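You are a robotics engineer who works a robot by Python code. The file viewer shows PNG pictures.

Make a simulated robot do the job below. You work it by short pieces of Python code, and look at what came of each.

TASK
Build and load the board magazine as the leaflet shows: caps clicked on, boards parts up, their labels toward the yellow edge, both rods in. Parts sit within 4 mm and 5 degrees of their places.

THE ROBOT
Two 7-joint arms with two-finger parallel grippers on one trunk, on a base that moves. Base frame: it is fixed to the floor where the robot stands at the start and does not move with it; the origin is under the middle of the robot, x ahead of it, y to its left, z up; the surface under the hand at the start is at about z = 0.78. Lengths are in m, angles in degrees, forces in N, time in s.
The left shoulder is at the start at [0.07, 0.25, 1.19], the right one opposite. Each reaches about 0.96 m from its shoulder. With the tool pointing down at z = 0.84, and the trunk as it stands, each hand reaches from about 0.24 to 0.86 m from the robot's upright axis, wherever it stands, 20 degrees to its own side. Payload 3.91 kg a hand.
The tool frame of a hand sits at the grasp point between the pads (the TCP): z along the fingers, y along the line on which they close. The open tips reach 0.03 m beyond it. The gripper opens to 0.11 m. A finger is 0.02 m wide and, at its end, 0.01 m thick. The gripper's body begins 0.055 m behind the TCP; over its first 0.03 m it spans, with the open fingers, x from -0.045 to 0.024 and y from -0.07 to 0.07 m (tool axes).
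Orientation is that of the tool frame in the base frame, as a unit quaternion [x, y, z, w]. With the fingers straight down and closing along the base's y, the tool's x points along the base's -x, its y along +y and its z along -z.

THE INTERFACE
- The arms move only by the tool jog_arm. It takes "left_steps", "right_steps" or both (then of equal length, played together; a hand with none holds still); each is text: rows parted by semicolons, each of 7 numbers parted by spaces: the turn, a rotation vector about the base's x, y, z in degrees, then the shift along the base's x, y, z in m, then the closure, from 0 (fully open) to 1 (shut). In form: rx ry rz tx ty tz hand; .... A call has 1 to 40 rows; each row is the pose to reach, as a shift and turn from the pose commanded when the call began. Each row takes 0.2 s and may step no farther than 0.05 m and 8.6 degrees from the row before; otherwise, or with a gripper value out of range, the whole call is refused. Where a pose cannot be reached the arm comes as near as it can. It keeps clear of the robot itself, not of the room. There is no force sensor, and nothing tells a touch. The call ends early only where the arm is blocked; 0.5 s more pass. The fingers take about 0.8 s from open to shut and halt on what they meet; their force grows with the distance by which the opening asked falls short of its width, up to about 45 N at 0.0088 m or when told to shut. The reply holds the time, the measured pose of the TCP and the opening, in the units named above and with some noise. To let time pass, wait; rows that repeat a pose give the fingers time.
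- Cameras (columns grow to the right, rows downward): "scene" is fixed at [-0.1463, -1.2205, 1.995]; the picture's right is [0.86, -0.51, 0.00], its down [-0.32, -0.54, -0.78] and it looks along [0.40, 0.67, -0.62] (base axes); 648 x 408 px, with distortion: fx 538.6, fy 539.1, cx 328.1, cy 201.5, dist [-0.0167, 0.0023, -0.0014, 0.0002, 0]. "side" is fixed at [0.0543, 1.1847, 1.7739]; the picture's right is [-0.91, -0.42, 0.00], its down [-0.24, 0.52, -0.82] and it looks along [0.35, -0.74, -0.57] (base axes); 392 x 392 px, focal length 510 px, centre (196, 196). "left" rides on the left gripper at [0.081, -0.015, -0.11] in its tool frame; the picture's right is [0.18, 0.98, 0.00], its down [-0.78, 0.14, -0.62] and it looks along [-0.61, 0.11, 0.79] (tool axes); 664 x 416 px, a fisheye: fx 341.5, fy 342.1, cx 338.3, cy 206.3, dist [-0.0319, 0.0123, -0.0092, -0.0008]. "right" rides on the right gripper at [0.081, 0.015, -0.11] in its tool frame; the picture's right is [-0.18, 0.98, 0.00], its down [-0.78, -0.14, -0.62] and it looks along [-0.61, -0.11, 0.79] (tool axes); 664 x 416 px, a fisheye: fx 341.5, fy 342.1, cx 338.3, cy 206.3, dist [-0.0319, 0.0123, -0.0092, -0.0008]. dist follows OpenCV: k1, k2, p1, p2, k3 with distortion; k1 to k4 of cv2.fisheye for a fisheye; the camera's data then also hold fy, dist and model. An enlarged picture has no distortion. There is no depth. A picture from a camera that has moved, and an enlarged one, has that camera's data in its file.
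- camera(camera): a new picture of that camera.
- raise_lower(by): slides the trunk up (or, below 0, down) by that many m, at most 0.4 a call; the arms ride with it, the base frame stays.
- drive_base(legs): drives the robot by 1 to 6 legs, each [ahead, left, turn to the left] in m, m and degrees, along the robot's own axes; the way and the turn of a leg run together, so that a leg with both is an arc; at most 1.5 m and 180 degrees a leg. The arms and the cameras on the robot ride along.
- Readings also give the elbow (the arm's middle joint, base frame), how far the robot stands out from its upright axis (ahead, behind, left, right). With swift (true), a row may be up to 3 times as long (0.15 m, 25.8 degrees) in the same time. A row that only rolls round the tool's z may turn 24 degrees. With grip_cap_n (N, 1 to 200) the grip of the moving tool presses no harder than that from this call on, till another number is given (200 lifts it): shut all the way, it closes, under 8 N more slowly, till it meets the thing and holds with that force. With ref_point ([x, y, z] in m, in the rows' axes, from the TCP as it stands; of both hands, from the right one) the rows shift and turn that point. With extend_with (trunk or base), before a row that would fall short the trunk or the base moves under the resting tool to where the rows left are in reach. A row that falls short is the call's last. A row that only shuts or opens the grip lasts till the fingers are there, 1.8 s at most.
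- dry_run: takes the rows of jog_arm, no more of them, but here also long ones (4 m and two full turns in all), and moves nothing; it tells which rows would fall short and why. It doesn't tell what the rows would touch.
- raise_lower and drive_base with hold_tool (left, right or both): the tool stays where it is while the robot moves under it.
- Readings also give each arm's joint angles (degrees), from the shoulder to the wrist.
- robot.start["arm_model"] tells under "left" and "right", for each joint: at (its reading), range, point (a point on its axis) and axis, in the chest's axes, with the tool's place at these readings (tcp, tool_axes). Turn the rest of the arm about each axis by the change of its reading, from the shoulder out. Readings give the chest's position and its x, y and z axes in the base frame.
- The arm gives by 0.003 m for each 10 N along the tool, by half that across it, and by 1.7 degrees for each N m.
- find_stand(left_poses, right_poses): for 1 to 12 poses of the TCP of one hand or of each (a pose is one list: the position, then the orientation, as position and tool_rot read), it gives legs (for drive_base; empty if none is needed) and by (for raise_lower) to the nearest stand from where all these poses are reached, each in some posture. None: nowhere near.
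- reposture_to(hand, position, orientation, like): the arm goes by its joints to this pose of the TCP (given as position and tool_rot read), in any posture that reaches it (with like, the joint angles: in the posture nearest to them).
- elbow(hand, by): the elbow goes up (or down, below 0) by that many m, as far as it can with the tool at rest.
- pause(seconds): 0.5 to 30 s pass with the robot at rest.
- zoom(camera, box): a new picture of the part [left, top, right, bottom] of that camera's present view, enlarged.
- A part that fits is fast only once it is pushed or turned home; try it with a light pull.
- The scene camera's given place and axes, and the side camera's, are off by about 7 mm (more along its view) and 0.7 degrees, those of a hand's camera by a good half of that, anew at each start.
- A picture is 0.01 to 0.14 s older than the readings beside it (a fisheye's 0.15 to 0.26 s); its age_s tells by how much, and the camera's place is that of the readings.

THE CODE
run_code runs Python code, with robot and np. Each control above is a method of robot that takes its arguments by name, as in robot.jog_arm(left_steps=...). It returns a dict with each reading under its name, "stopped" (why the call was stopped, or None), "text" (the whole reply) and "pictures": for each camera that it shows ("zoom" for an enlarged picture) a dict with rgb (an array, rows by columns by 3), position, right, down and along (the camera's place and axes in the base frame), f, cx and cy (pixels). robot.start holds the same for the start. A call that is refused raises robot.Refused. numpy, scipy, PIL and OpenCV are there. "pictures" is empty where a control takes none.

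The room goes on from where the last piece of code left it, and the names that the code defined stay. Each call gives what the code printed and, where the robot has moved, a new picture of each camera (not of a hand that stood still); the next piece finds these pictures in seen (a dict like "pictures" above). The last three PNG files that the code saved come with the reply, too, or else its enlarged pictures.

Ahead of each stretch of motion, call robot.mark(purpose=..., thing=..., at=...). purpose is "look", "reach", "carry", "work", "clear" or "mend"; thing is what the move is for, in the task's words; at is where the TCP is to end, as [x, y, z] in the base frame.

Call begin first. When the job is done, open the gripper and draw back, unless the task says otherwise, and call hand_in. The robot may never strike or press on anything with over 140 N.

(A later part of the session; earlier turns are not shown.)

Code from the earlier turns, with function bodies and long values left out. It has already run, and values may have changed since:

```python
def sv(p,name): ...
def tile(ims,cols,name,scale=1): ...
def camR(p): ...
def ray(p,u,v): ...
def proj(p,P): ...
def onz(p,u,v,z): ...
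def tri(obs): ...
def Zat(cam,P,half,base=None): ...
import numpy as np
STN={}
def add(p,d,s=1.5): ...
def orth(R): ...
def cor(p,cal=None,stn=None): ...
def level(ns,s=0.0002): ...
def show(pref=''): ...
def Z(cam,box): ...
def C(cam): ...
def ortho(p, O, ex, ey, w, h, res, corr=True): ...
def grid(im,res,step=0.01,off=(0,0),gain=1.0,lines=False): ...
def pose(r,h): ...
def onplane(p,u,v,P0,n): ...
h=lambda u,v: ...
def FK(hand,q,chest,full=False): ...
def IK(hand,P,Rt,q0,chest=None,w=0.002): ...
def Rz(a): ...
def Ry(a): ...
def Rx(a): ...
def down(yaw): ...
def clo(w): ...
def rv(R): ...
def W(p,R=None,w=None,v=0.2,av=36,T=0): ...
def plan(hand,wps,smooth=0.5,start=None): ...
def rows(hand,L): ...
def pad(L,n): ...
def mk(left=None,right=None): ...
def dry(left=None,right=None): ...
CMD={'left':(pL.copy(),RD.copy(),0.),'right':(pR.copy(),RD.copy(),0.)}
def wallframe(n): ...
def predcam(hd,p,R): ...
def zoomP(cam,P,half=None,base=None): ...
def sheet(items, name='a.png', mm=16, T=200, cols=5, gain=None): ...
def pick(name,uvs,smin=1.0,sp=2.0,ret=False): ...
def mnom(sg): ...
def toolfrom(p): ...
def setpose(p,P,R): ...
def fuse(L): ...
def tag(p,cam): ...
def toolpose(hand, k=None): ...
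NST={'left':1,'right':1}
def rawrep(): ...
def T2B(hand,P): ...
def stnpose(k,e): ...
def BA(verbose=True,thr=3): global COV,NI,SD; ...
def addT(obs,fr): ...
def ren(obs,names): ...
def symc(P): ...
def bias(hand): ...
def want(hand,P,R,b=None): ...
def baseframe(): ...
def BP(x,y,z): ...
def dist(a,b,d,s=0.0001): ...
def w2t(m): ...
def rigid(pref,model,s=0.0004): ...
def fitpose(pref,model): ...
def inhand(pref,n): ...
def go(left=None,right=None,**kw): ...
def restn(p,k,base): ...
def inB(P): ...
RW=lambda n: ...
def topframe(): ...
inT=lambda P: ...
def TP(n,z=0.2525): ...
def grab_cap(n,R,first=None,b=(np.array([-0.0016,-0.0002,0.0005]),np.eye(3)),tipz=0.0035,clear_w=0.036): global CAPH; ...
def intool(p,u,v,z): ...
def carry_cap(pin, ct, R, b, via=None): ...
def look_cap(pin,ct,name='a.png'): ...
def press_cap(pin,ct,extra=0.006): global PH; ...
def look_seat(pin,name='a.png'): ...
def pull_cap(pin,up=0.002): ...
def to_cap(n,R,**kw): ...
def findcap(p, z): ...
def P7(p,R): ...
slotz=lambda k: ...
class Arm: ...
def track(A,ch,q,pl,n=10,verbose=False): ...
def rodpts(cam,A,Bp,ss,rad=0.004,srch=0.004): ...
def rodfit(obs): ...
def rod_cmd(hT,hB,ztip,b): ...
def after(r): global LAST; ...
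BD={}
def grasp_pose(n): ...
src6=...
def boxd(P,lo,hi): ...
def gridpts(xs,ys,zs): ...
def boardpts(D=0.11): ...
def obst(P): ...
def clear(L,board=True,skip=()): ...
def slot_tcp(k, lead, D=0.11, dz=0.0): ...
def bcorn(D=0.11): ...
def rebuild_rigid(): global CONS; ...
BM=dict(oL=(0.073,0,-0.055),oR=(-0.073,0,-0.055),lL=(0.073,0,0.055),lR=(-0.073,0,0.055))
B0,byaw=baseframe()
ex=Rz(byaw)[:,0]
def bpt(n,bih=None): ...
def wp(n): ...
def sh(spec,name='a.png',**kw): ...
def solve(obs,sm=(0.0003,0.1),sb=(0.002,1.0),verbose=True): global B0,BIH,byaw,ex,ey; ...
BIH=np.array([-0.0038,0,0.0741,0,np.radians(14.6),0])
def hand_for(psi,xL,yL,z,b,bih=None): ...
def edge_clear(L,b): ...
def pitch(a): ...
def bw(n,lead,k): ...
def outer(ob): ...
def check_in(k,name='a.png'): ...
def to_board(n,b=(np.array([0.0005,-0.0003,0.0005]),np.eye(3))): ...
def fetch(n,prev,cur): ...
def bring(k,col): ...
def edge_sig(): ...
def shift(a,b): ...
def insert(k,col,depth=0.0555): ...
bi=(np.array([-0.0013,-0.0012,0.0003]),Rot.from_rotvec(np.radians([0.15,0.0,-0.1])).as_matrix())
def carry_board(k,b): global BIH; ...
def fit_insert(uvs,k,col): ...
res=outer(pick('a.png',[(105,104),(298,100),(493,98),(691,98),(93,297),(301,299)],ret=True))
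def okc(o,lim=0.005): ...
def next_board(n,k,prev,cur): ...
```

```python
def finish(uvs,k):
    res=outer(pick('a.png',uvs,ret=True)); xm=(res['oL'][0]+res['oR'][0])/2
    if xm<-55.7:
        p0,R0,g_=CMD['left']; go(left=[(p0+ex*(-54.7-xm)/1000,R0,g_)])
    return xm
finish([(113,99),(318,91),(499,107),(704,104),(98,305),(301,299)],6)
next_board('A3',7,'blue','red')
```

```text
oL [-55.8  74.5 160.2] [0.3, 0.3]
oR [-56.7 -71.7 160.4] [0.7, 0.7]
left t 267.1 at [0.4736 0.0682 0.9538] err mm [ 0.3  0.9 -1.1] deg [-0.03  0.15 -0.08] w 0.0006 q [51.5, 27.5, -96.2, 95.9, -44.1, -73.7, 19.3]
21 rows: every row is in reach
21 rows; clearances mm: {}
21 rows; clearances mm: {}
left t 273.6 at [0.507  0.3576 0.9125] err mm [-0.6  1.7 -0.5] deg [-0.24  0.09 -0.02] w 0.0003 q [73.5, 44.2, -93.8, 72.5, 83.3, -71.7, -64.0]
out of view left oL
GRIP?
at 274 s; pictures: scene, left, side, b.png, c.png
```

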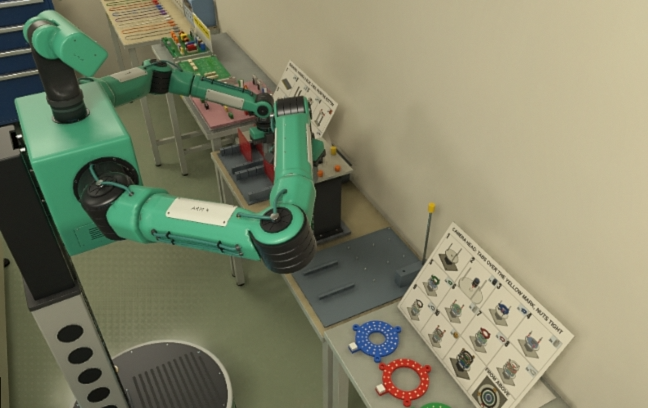

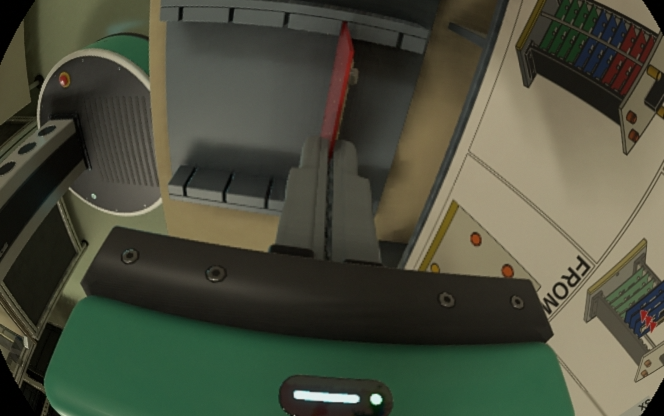

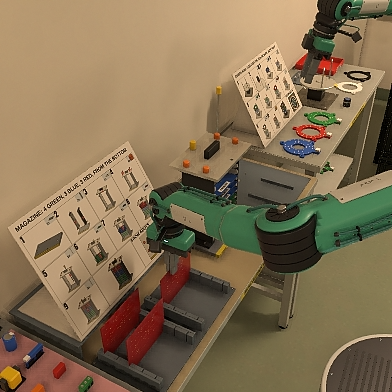

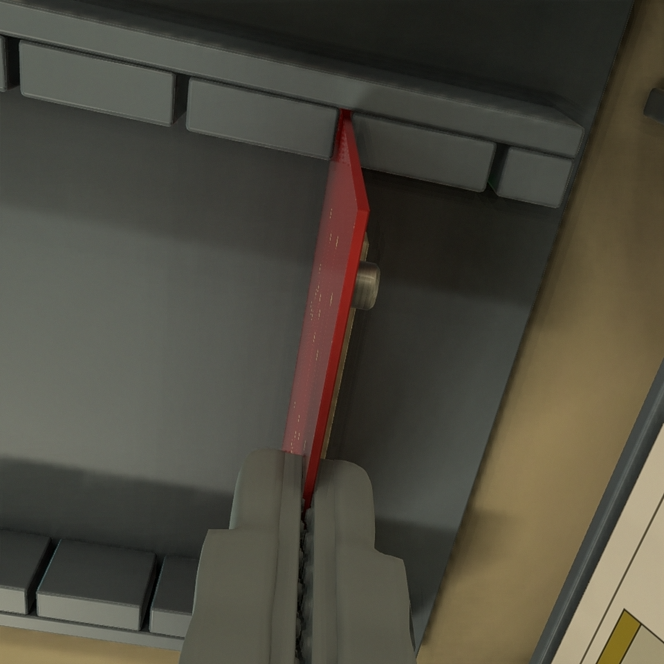

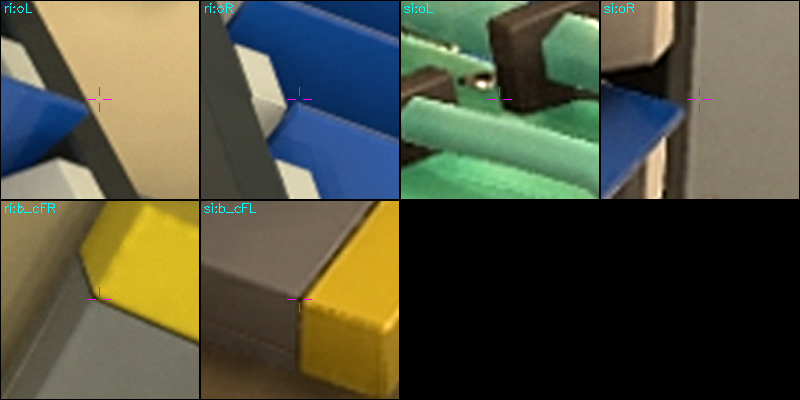

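```python
L,tgt=carry_board(7,bi); rr_=dry(left=L)
if 'every row' in rr_['text'] and okc(clear(L)): bring(7,'red')
```

```text
22 rows: every row is in reach
22 rows; clearances mm: {('board', 'table'): (5, 0), ('board', 'rack'): (14, 6), ('board', 'wallL'): (7, 21), ('board', 'wallR'): (15, 21)}
22 rows; clearances mm: {('board', 'table'): (5, 0), ('board', 'rack'): (14, 6), ('board', 'wallL'): (7, 21), ('board', 'wallR'): (15, 21)}
left t 278.3 at [0.355 0.079 0.977] err mm [0.  0.3 0.2] deg [0.04 0.27 0.32] w 0.0003 q [47.3, 34.0, -100.7, 115.0, -49.5, -84.0, 12.9]
out of view left P_c1
at 278 s; pictures: scene, left, side, a.png
```

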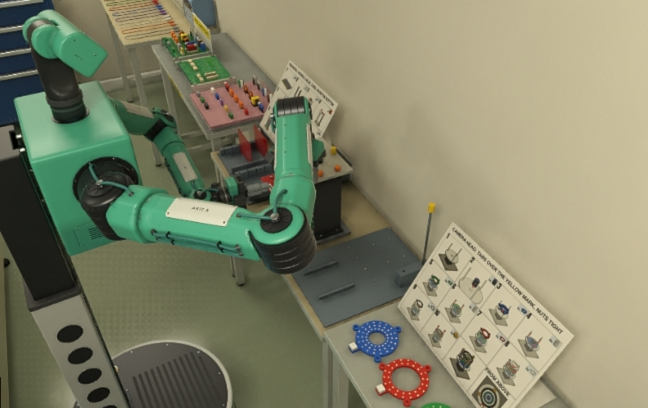

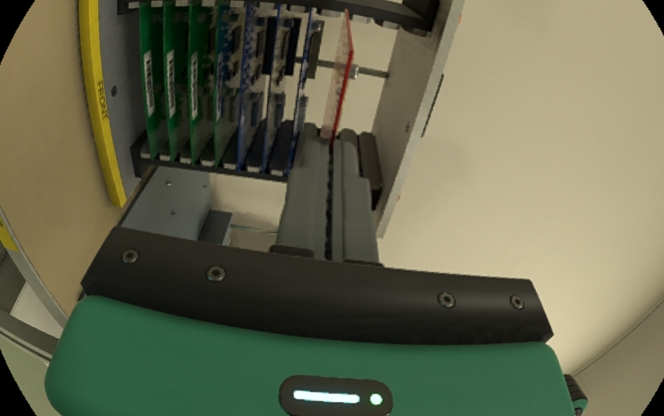

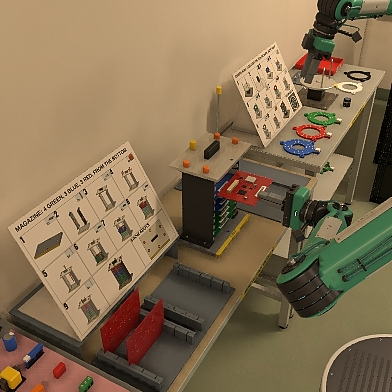

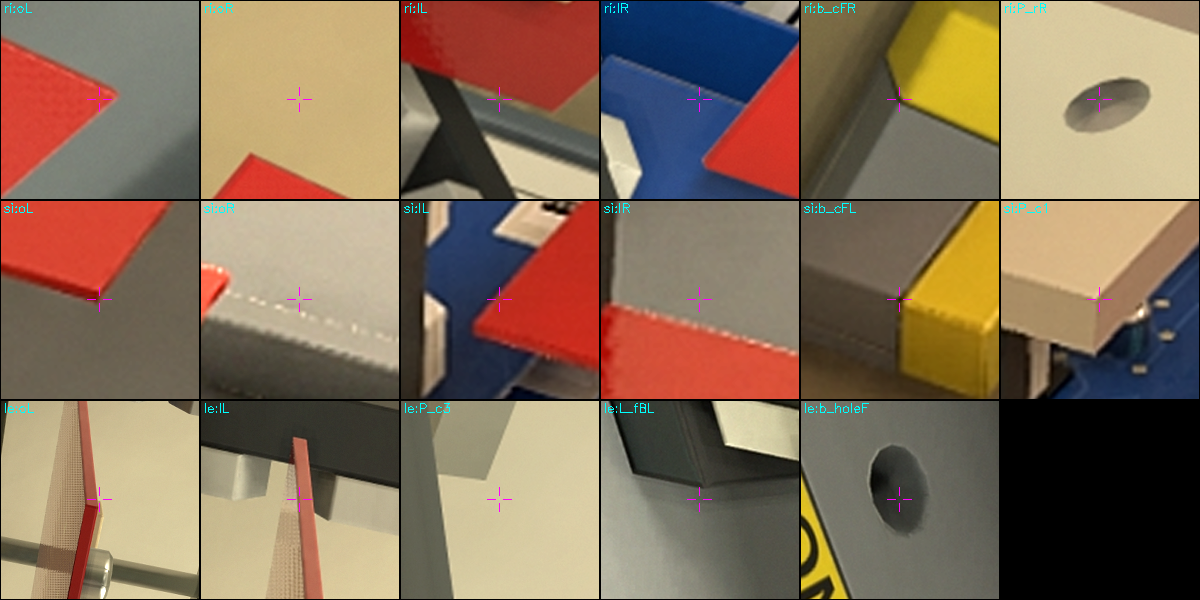

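```python
solve(pick('a.png',[(118,96),(251,154),(553,113),(702,163),(902,101),(1107,105),(99,293),(230,274),(474,324),(606,304),(902,299),(1097,299),(97,506),(306,439),(486,480),(705,487),(899,489)],ret=True),sb=(0.005,4))
```

```text
rms 0.24 magazine [0.5415 0.0427 0.7951] -3.45 moved [0.6 0.2] 0.18 BIH [-15.5  -0.6  78.4] [0.24 3.65 0.31]
{'oL': [-168.5, 77.6, 183.0], 'oR': [-166.9, -68.4, 182.3], 'lL': [-58.5, 78.8, 182.5], 'lR': [-56.9, -67.2, 181.7]} bias [-1.8  0.2  0.5] [ 0.21  0.15 -0.11]
at 278 s; pictures: none, as the robot has not moved
```

```python
obk=pick('a.png',[(118,96),(251,154),(553,113),(702,163),(902,101),(1107,105),(99,293),(230,274),(474,324),(606,304),(902,299),(1097,299),(97,506),(306,439),(486,480),(705,487),(899,489)],ret=True)
B0=np.array([0.5409,0.0425,B0[2]]); byaw=-3.66
sh([('side',['P_c2','P_c3','P_c4','P_rR','L_hF','L_hB']),('scene',['P_c4','P_c2','b_cBR']),('right',['P_c3','P_c1','R_hF','k2','s_tFL','b_cFL'])],'b.png',mm=24,cols=5)
```

```text
out of view right s_tFL
at 278 s; pictures: b.png
```

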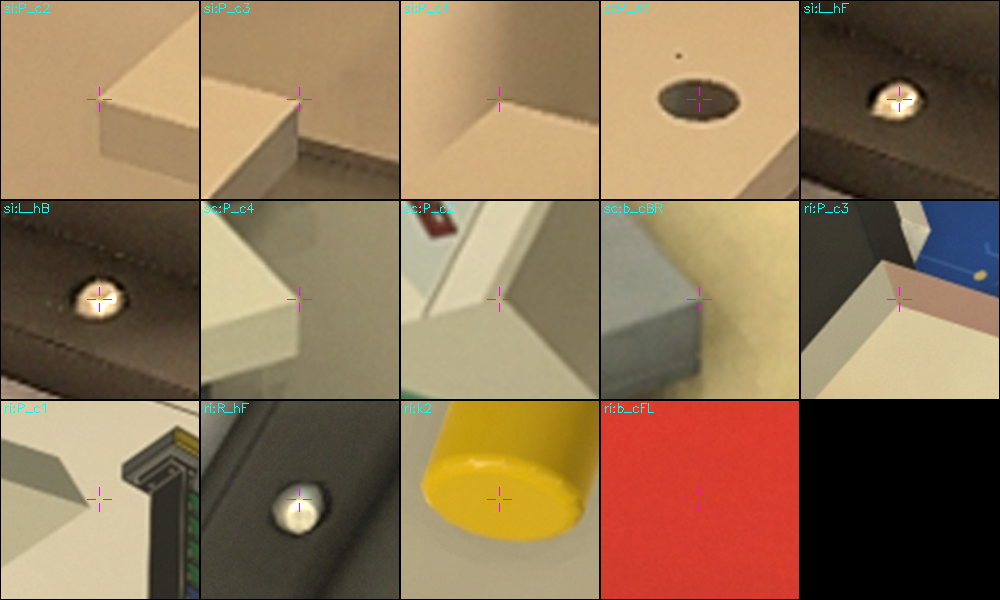

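```python
ob2=pick('b.png',[(100,101),(300,102),(500,100),(699,100),(298,299),(498,298),(700,300),(900,304),(90,506),(299,508),(503,504)],ret=True)
STN.pop(('right',NST['right']),None); STN.pop(('left',NST['left']),None)
solve(obk+ob2,sm=(0.0001,0.03),sb=(0.003,2))
def insert(k,col,depth=0.0556,pre=False):
    b_=bias('left'); z=slotz(k); a=edge_sig()
    seq=([(-3,-57,71)] if pre else [])+[(-3,-47,71),(-3,-45,74.2),(-3,-37,73.9),(0,-31,73)]
    LE=plan('left',[W(*hand_for(*s,z,b_),v=0.022,av=9) for s in seq],smooth=0.2)
    Pe,Re_=hand_for(0,depth*1000,72.6,z,b_)
    robot.mark(purpose='work',thing=col+' board',at=Pe.tolist())
    r=go(left=LE,grip_cap_n=15); b=edge_sig(); s,sc=shift(a,b); err=(pose(r,'left')[0]-CMD['left'][0]-b_[0])*1000
    print('slip mm',s.round(2),round(sc,2),'dev',err.round(1))
    if np.abs(s).max()>0.7 or np.linalg.norm(err)>3.3:
        tile([a['rgb'],b['rgb']],2,'a.png'); sv(Z('right',[385,60,535,210]),'b.png'); print('NOT FED'); return r
    r=go(left=plan('left',[W(Pe-ex*0.012,Re_,v=0.06),W(Pe,v=0.03)],smooth=0.3)); C('left')
    check_in(k); sv(Z('right',[385,60,535,210]),'b.png'); return r
r=insert(7,'red',pre=True)
```

```text
res mm oR right [-0.2  0.7]
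  res mm P_c1 right [ 0.6 -0.5]
rms 0.3 magazine [0.541  0.0425 0.7951] -3.66 moved [0.1 0. ] 0.0 BIH [-15.5  -0.7  78.7] [0.28 3.71 0.39]
{'oL': [-168.7, 77.2, 183.1], 'oR': [-166.5, -68.8, 182.2], 'lL': [-58.7, 78.9, 182.5], 'lR': [-56.5, -67.1, 181.6]} bias [-2.4  0.3  0.6] [ 0.19  0.12 -0.11]
left t 281.0 at [0.3805 0.073  0.9768] err mm [-1.  -0.1  0.1] deg [-0.05  0.01  0.03] w 0.0003 q [49.1, 33.2, -100.1, 111.5, -48.6, -80.6, 15.2]
slip mm [0. 0.] 1.0 dev [ 1.4 -0.4 -0.5]
left t 283.4 at [0.4683 0.0677 0.9757] err mm [ 0.4  0.5 -1. ] deg [0.01 0.06 0.09] w 0.0003 q [53.9, 29.8, -97.3, 100.0, -43.6, -71.7, 18.9]
at 283 s; pictures: scene, left, side, a.png, b.png
```

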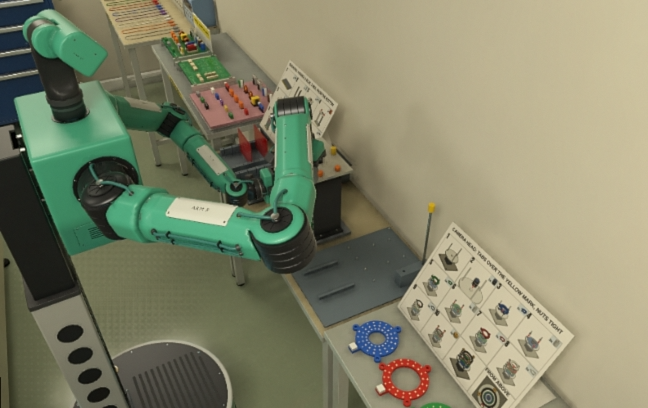

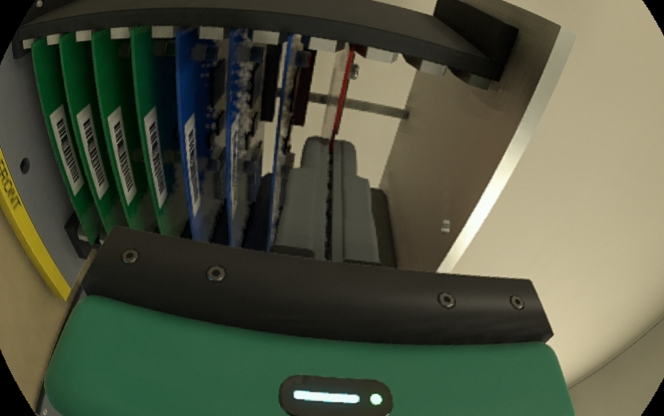

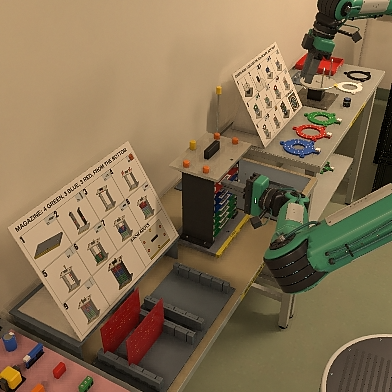

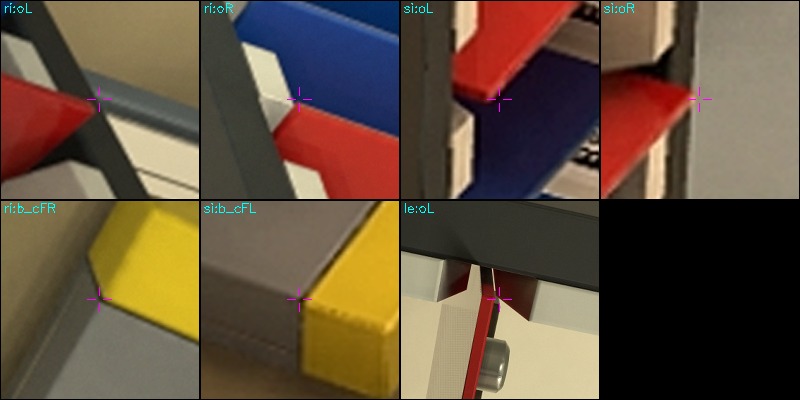

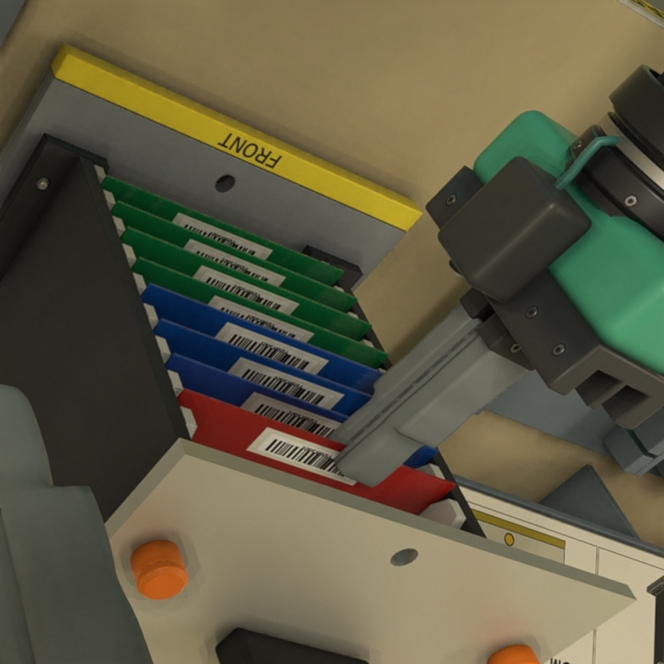

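```python
import inspect
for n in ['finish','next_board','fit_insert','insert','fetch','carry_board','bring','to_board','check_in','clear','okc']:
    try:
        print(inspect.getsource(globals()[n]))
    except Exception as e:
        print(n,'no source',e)
print(CMD['left'], CMD['right'])
check_in(7)
```

```text
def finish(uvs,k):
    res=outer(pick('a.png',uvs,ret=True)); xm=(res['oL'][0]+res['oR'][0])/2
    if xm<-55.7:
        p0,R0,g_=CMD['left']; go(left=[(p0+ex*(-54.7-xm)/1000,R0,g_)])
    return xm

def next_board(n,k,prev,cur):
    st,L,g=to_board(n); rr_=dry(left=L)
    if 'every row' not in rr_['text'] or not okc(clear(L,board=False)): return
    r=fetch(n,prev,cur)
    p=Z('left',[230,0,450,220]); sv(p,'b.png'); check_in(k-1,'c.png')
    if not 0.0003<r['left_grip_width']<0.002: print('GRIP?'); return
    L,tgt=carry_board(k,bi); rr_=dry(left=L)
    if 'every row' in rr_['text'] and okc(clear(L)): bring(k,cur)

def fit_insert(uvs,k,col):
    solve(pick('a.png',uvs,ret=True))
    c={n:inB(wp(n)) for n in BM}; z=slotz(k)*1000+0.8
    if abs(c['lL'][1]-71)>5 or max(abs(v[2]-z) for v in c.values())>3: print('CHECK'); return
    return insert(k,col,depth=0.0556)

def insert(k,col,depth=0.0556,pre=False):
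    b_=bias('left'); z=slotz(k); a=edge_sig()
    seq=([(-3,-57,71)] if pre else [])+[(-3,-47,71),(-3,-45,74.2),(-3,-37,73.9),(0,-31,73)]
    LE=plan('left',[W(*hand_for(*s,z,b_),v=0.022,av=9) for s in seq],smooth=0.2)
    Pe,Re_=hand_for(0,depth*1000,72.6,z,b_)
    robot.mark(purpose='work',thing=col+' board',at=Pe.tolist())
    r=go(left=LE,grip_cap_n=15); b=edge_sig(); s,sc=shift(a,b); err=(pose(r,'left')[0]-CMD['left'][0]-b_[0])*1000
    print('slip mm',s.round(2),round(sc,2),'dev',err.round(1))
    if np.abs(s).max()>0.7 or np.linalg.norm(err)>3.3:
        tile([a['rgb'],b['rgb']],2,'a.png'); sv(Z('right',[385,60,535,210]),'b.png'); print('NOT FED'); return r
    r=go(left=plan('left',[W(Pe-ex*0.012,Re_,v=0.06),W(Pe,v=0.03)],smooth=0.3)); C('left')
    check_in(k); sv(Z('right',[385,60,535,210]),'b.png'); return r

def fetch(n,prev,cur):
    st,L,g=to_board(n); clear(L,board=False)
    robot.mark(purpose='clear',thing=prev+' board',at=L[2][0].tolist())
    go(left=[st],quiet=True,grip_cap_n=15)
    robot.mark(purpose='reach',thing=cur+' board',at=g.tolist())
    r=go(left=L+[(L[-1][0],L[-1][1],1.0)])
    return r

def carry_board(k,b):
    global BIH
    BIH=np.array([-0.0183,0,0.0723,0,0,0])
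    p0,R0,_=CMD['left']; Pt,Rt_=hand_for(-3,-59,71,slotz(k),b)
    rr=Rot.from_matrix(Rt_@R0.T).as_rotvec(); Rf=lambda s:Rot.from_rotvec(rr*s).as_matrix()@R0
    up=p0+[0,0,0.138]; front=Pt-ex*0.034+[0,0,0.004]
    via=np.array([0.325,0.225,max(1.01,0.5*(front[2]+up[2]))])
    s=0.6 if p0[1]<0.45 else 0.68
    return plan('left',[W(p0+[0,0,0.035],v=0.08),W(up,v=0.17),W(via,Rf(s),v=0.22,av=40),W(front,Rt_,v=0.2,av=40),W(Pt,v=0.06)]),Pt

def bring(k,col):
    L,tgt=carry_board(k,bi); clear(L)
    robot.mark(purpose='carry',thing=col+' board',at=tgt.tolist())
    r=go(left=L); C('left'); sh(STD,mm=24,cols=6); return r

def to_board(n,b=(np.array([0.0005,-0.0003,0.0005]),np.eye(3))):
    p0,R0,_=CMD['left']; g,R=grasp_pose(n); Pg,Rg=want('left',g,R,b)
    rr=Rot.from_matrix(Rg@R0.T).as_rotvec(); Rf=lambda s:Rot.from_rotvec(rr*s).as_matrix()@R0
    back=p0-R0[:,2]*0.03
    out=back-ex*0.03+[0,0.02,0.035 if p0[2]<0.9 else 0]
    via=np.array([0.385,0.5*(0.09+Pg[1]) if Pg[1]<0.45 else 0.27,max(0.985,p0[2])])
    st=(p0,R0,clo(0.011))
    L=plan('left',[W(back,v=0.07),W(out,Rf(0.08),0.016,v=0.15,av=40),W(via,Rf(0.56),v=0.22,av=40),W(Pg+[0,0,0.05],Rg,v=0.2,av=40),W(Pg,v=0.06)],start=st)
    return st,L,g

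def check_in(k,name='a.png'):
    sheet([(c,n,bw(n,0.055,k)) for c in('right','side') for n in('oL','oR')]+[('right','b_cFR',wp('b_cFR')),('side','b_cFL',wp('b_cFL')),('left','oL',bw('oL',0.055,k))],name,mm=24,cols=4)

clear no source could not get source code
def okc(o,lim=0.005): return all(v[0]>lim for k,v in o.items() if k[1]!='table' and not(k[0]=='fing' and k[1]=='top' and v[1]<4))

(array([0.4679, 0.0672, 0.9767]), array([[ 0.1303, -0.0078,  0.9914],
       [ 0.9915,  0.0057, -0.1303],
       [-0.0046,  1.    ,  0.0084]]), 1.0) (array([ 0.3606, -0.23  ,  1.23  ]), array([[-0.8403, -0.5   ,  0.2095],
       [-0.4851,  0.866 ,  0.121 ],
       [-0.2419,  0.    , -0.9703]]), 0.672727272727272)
at 283 s; pictures: a.png
```

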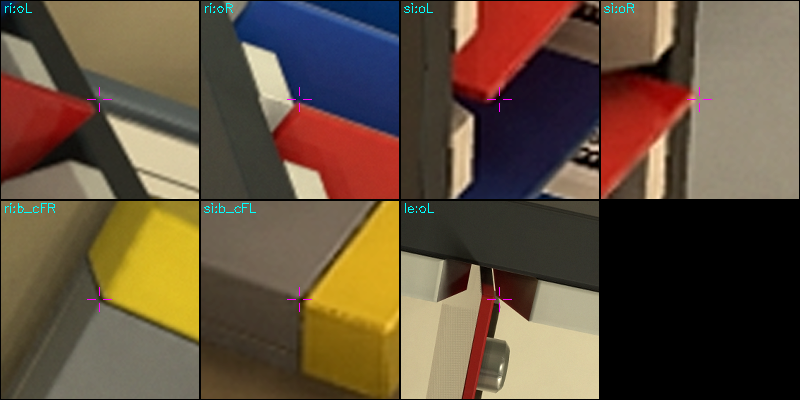

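```python
res=outer(pick('a.png',[(96,107),(297,104),(489,95),(695,93),(101,297),(301,299)],ret=True))
print(res)
st,L,g=to_board('B2'); rr_=dry(left=L); print(rr_['text'][:300]); o=clear(L,board=False); print(okc(o)); print(g, BD)
sv(C('scene'),'b.png'); sv(C('side'),'c.png'); sv(C('right'),'d.png')
```

```text
oL [-53.7  73.3 182.6] [0.1, 0.1]
oR [-54.3 -73.2 182.8] [0.1, 0.1]
{'oL': array([-53.7,  73.3, 182.6]), 'oR': array([-54.3, -73.2, 182.8])}
24 rows: every row is in reach
every row is in reach
24 rows; clearances mm: {}
True
[0.4868 0.5476 0.9134] {'A0': (array([0.4051, 0.3445, 0.8956]), np.float64(-3.8831955243025194)), 'A1': (array([0.4389, 0.3423, 0.8956]), np.float64(-3.836560633134063)), 'A2': (array([0.4729, 0.34  , 0.8956]), np.float64(-3.888488077939628)), 'A3': (array([0.507 , 0.3376, 0.8955]), np.float64(-3.7073278391520184)), 'A4': (array([0.5407, 0.3357, 0.8956]), np.float64(-3.965247847291893)), 'B0': (array([0.4176, 0.5341, 0.8953]), np.float64(-3.6984829122072336)), 'B1': (array([0.4516, 0.5319, 0.8955]), np.float64(-3.7355418891134025)), 'B2': (array([0.4856, 0.5297, 0.8954]), np.float64(-3.785610931127385)), 'B3': (array([0.5195, 0.5274, 0.8953]), np.float64(-3.703454331615399)), 'B4': (array([0.5534, 0.5253, 0.8953]), np.float64(-3.7211599826523845))}
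at 283 s; pictures: scene, side, b.png, c.png, d.png
```

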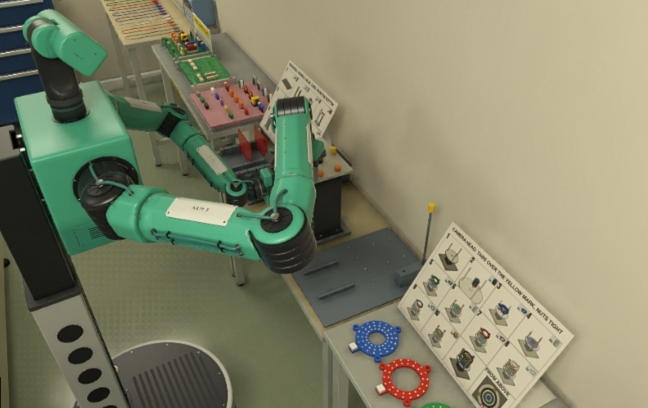

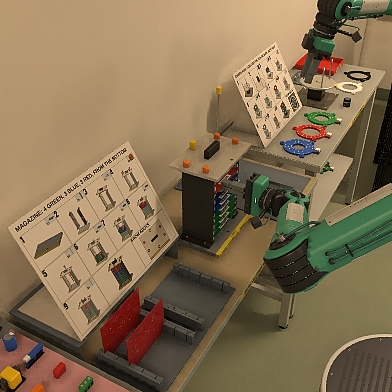

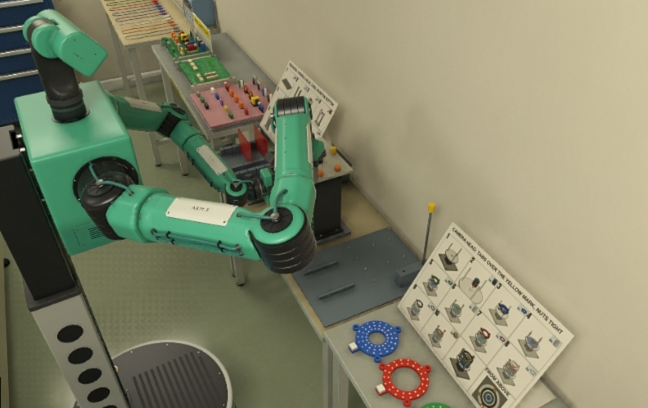

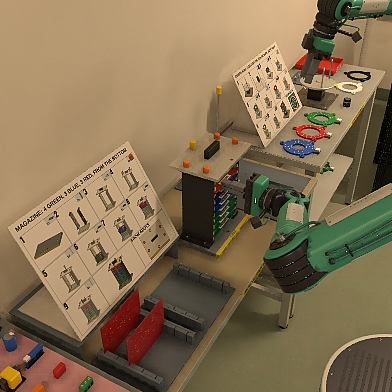

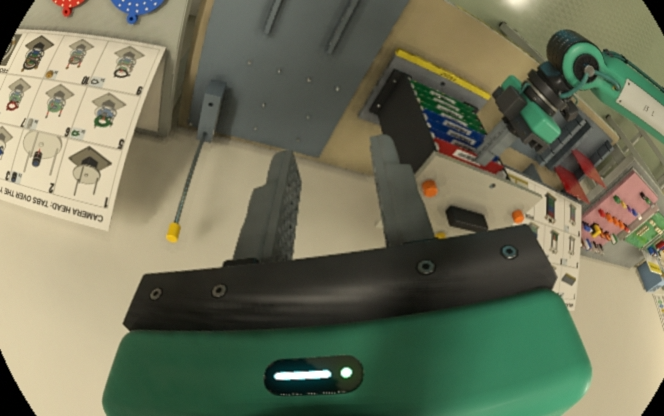

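```python
def fetch(n,prev,cur):
    st,L,g=to_board(n); clear(L,board=False)
    robot.mark(purpose='clear',thing=prev+' board',at=L[2][0].tolist())
    go(left=[st],quiet=True,grip_cap_n=25)
    robot.mark(purpose='reach',thing=cur+' board',at=g.tolist())
    r=go(left=L+[(L[-1][0],L[-1][1],1.0)])
    return r
def next_board(n,k,prev,cur):
    st,L,g=to_board(n); rr_=dry(left=L)
    if 'every row' not in rr_['text'] or not okc(clear(L,board=False)): return
    r=fetch(n,prev,cur)
    p=Z('left',[230,0,450,220]); sv(p,'b.png'); check_in(k-1,'c.png')
    if not 0.00005<r['left_grip_width']<0.002: print('GRIP?'); return
    L,tgt=carry_board(k,bi); rr_=dry(left=L)
    if 'every row' in rr_['text'] and okc(clear(L)): bring(k,cur)
next_board('B2',8,'red','red')
```

```text
24 rows: every row is in reach
24 rows; clearances mm: {}
24 rows; clearances mm: {}
left t 290.8 at [0.4867 0.5486 0.9145] err mm [0.4 0.7 1.6] deg [0.01 0.16 0.06] w 0.001 q [76.5, 54.6, -100.9, 60.8, 93.8, -67.1, -87.4]
out of view left oL
23 rows: every row is in reach
23 rows; clearances mm: {('board', 'table'): (5, 0), ('board', 'rack'): (13, 6), ('board', 'wallL'): (7, 22), ('board', 'wallR'): (15, 22)}
23 rows; clearances mm: {('board', 'table'): (5, 0), ('board', 'rack'): (13, 6), ('board', 'wallL'): (7, 22), ('board', 'wallR'): (15, 22)}
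left t 296.5 at [0.3541 0.0791 0.9985] err mm [-1.   0.4 -0.3] deg [ 0.2   0.09 -0.18] w 0.0009 q [52.2, 34.3, -103.9, 117.9, -46.4, -86.4, 12.9]
out of view left P_c1
at 296 s; pictures: scene, left, side, b.png, c.png, a.png
```

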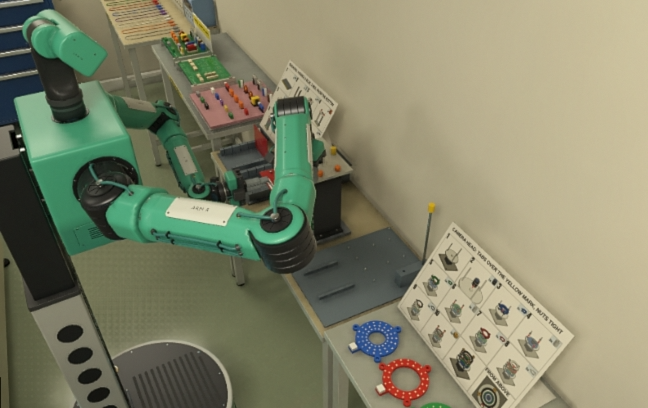

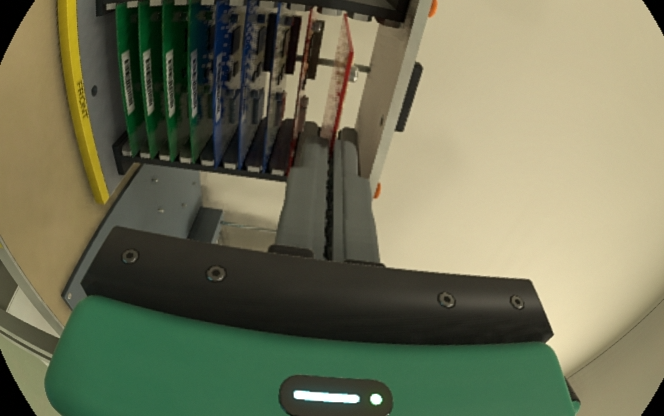

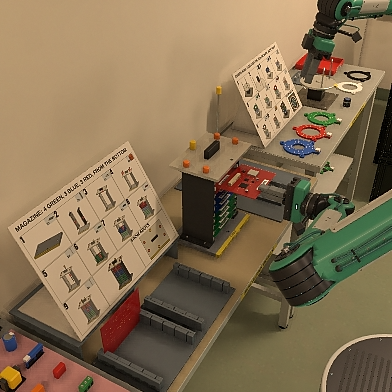

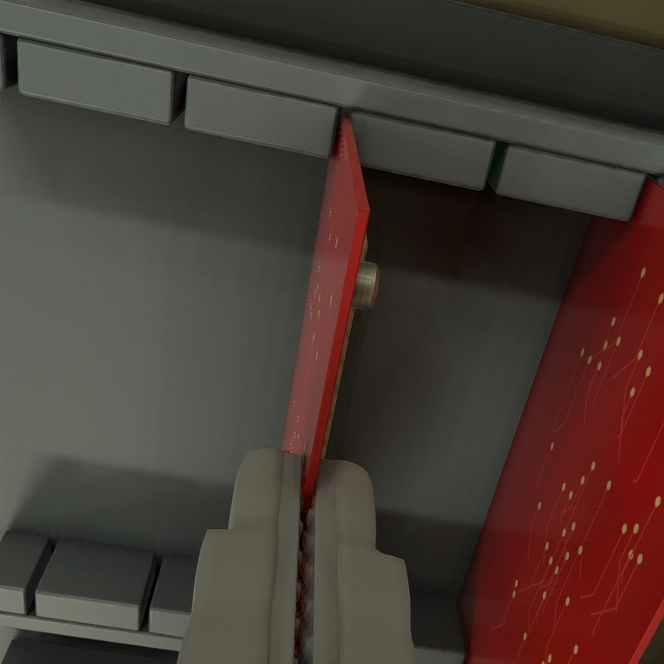

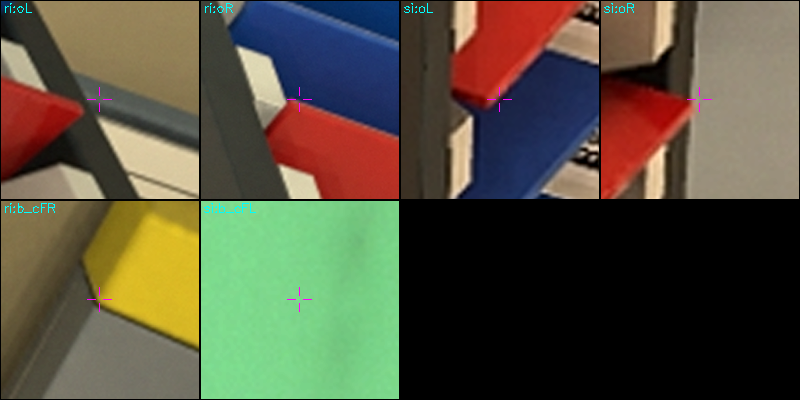

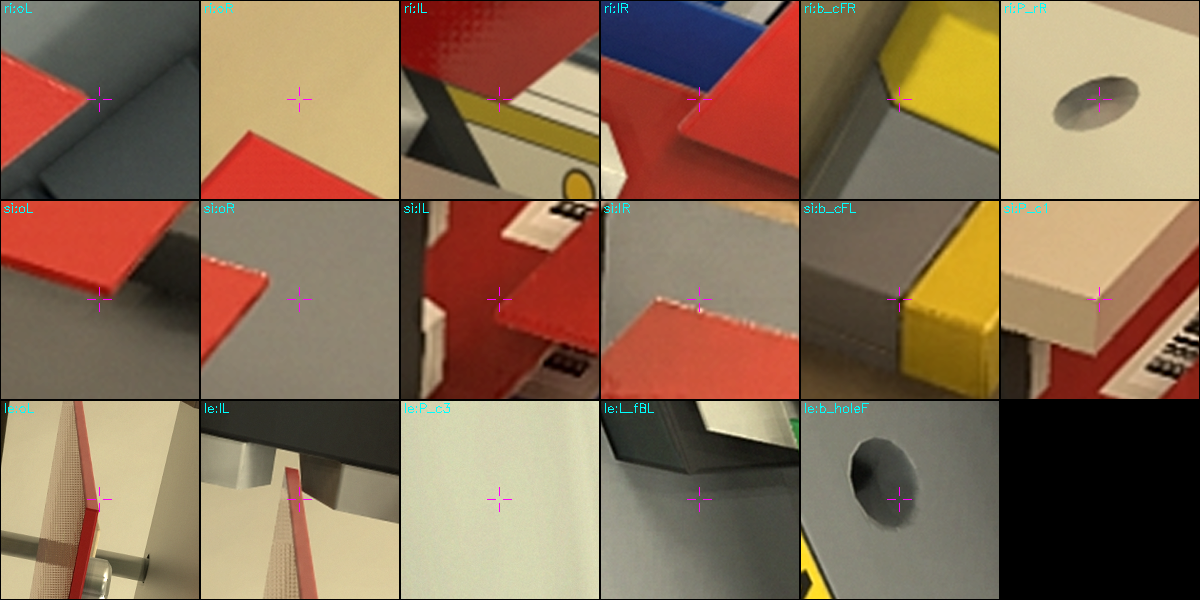

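```python
uv=[(89,98),(250,131),(510,104),(679,129),(893,106),(1096,103),(112,288),(268,274),(495,313),(658,298),(901,300),(1098,298),(97,508),(298,468),(884,483)]
obs=pick('a.png',uv,ret=True)
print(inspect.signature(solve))
solve(obs)
print({n:inB(wp(n)).round(1) for n in BM}, slotz(8), BIH)
```

```text
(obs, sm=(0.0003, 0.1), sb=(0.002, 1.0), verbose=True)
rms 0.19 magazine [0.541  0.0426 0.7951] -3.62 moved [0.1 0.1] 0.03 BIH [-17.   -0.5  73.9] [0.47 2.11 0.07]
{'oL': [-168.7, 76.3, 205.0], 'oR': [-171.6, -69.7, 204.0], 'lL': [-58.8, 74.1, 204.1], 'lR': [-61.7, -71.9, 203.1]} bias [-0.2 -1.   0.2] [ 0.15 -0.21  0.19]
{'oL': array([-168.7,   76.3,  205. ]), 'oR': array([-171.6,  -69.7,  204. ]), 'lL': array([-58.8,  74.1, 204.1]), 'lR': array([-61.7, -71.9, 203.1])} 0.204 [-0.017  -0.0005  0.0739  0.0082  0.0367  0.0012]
at 296 s; pictures: none, as the robot has not moved
```

```python
r=insert(8,'red',pre=True)
```

```text
left t 298.9 at [0.3848 0.0731 0.9985] err mm [ 1.2 -0.1 -0.3] deg [ 0.28 -0.09  0.13] w 0.0009 q [53.2, 32.3, -102.3, 113.6, -44.7, -85.3, 14.1]
slip mm [ 0.04 -0.04] 0.99 dev [ 1.4  0.8 -0.5]
left t 301.2 at [0.4696 0.0683 0.9968] err mm [-0.4  0.9 -2. ] deg [ 0.27 -0.2   0.24] w 0.0009 q [57.6, 29.3, -99.5, 102.0, -39.7, -76.0, 17.9]
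at 301 s; pictures: scene, left, side, a.png, b.png
```

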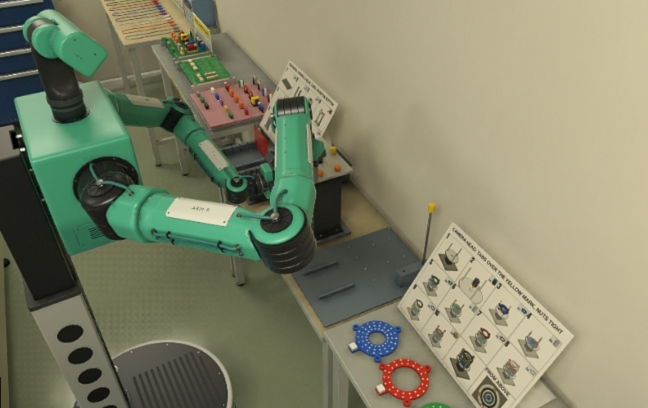

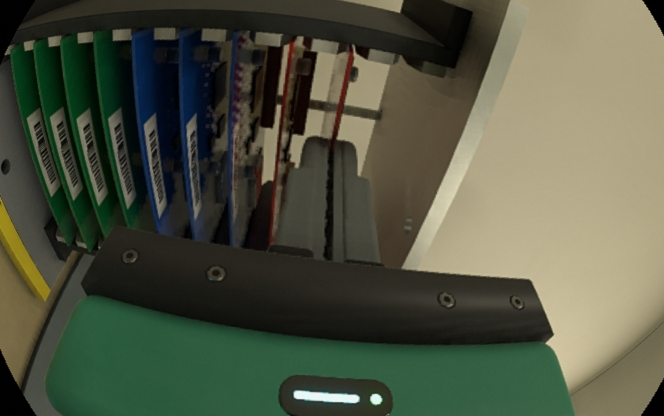

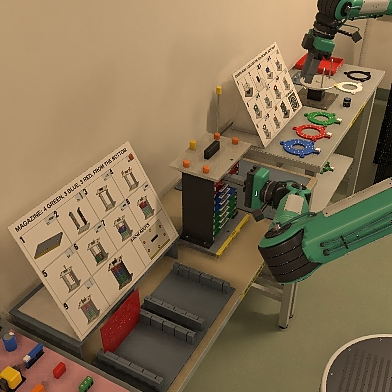

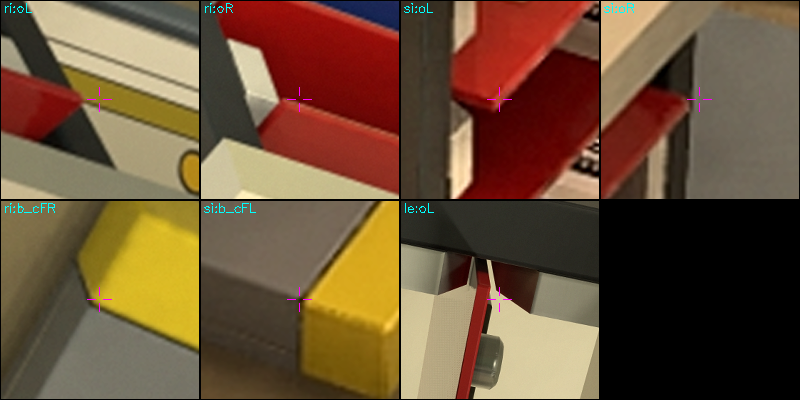

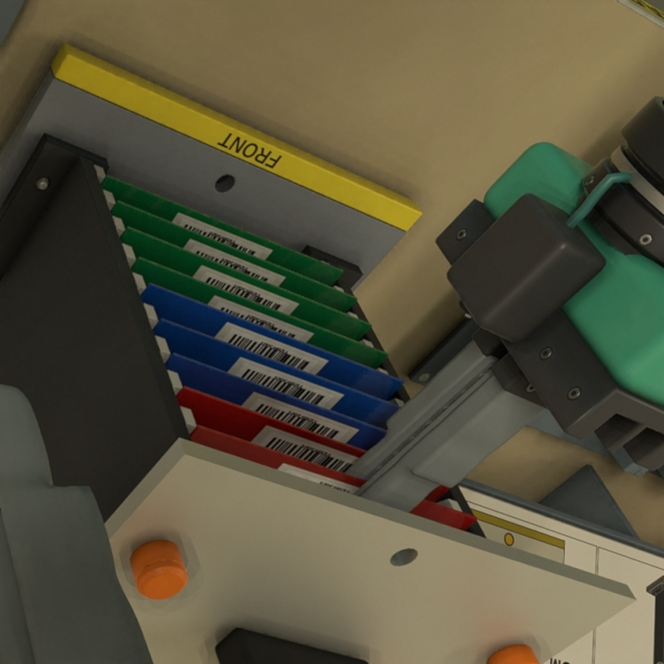

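```python
res=outer(pick('a.png',[(84,100),(283,97),(493,102),(689,99),(92,302),(301,300)],ret=True))
st,L,g=to_board('B4'); rr_=dry(left=L); o=clear(L,board=False); print(okc(o))
sv(Z('left',[250,20,470,240]),'b.png')
sv(Z('side',[170,150,270,250]),'c.png')
print(inB(toolpose('left')[0]))
```

```text
oL [-54.1  72.9 203.5] [0.1, 0.1]
oR [-53.8 -73.5 203.3] [0.5, 0.5]
24 rows: every row is in reach
24 rows; clearances mm: {('fing', 'top'): (24, 0), ('fing', 'leaf'): (25, 23)}
True
[-72.3  20.9 201.9]
at 301 s; pictures: scene, side, b.png, c.png
```

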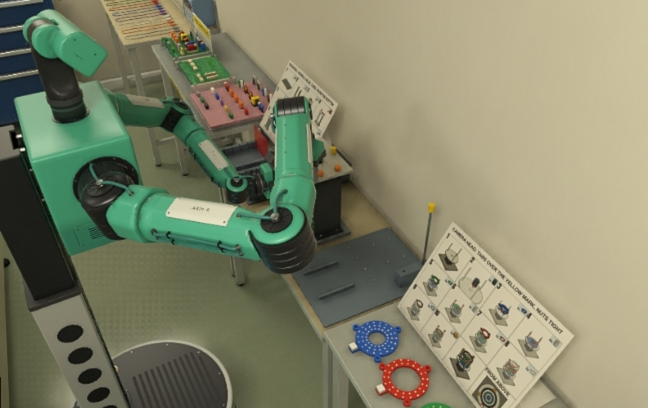

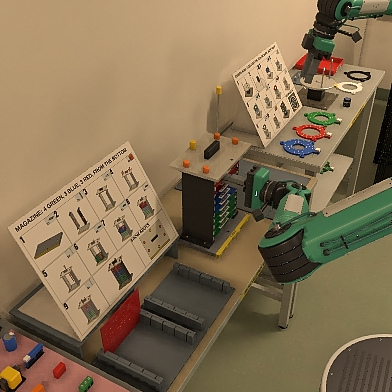

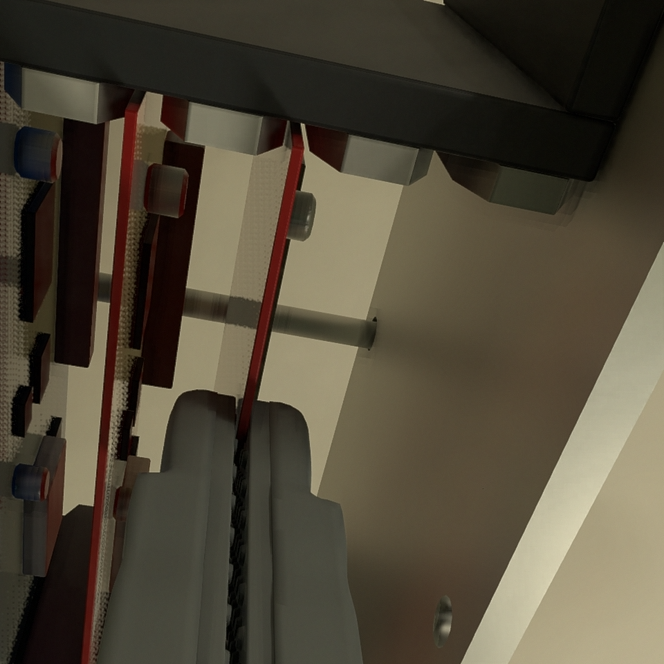

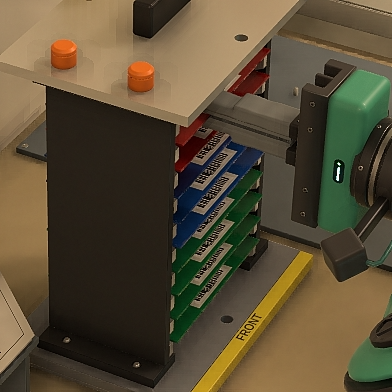

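```python
next_board('B4',9,'red','red')
```

```text
24 rows: every row is in reach
24 rows; clearances mm: {('fing', 'top'): (24, 0), ('fing', 'leaf'): (25, 23)}
24 rows; clearances mm: {('fing', 'top'): (24, 0), ('fing', 'leaf'): (25, 23)}
left t 308.5 at [0.554  0.5438 0.9127] err mm [-0.1  0.3 -0.1] deg [-0.23  0.41  0.07] w 0.0005 q [74.9, 41.2, -97.5, 37.5, 97.2, -70.6, -97.9]
out of view left oL
24 rows: every row is in reach
24 rows; clearances mm: {('fing', 'leaf'): (26, 0), ('board', 'table'): (5, 0), ('board', 'leaf'): (17, 2), ('board', 'rack'): (12, 6), ('board', 'top'): (10, 20), ('board', 'wallL'): (7, 23), ('board', 'wallR'): (15, 23)}
24 rows; clearances mm: {('fing', 'leaf'): (26, 0), ('board', 'table'): (5, 0), ('board', 'leaf'): (17, 2), ('board', 'rack'): (12, 6), ('board', 'top'): (10, 20), ('board', 'wallL'): (7, 23), ('board', 'wallR'): (15, 23)}
left t 314.1 at [0.3537 0.0798 1.0196] err mm [-1.3  1.2 -1.2] deg [-0.03  0.1   0.23] w 0.0001 q [55.4, 34.3, -105.0, 120.6, -43.7, -88.8, 12.1]
out of view left P_c1
at 314 s; pictures: scene, left, side, b.png, c.png, a.png
```

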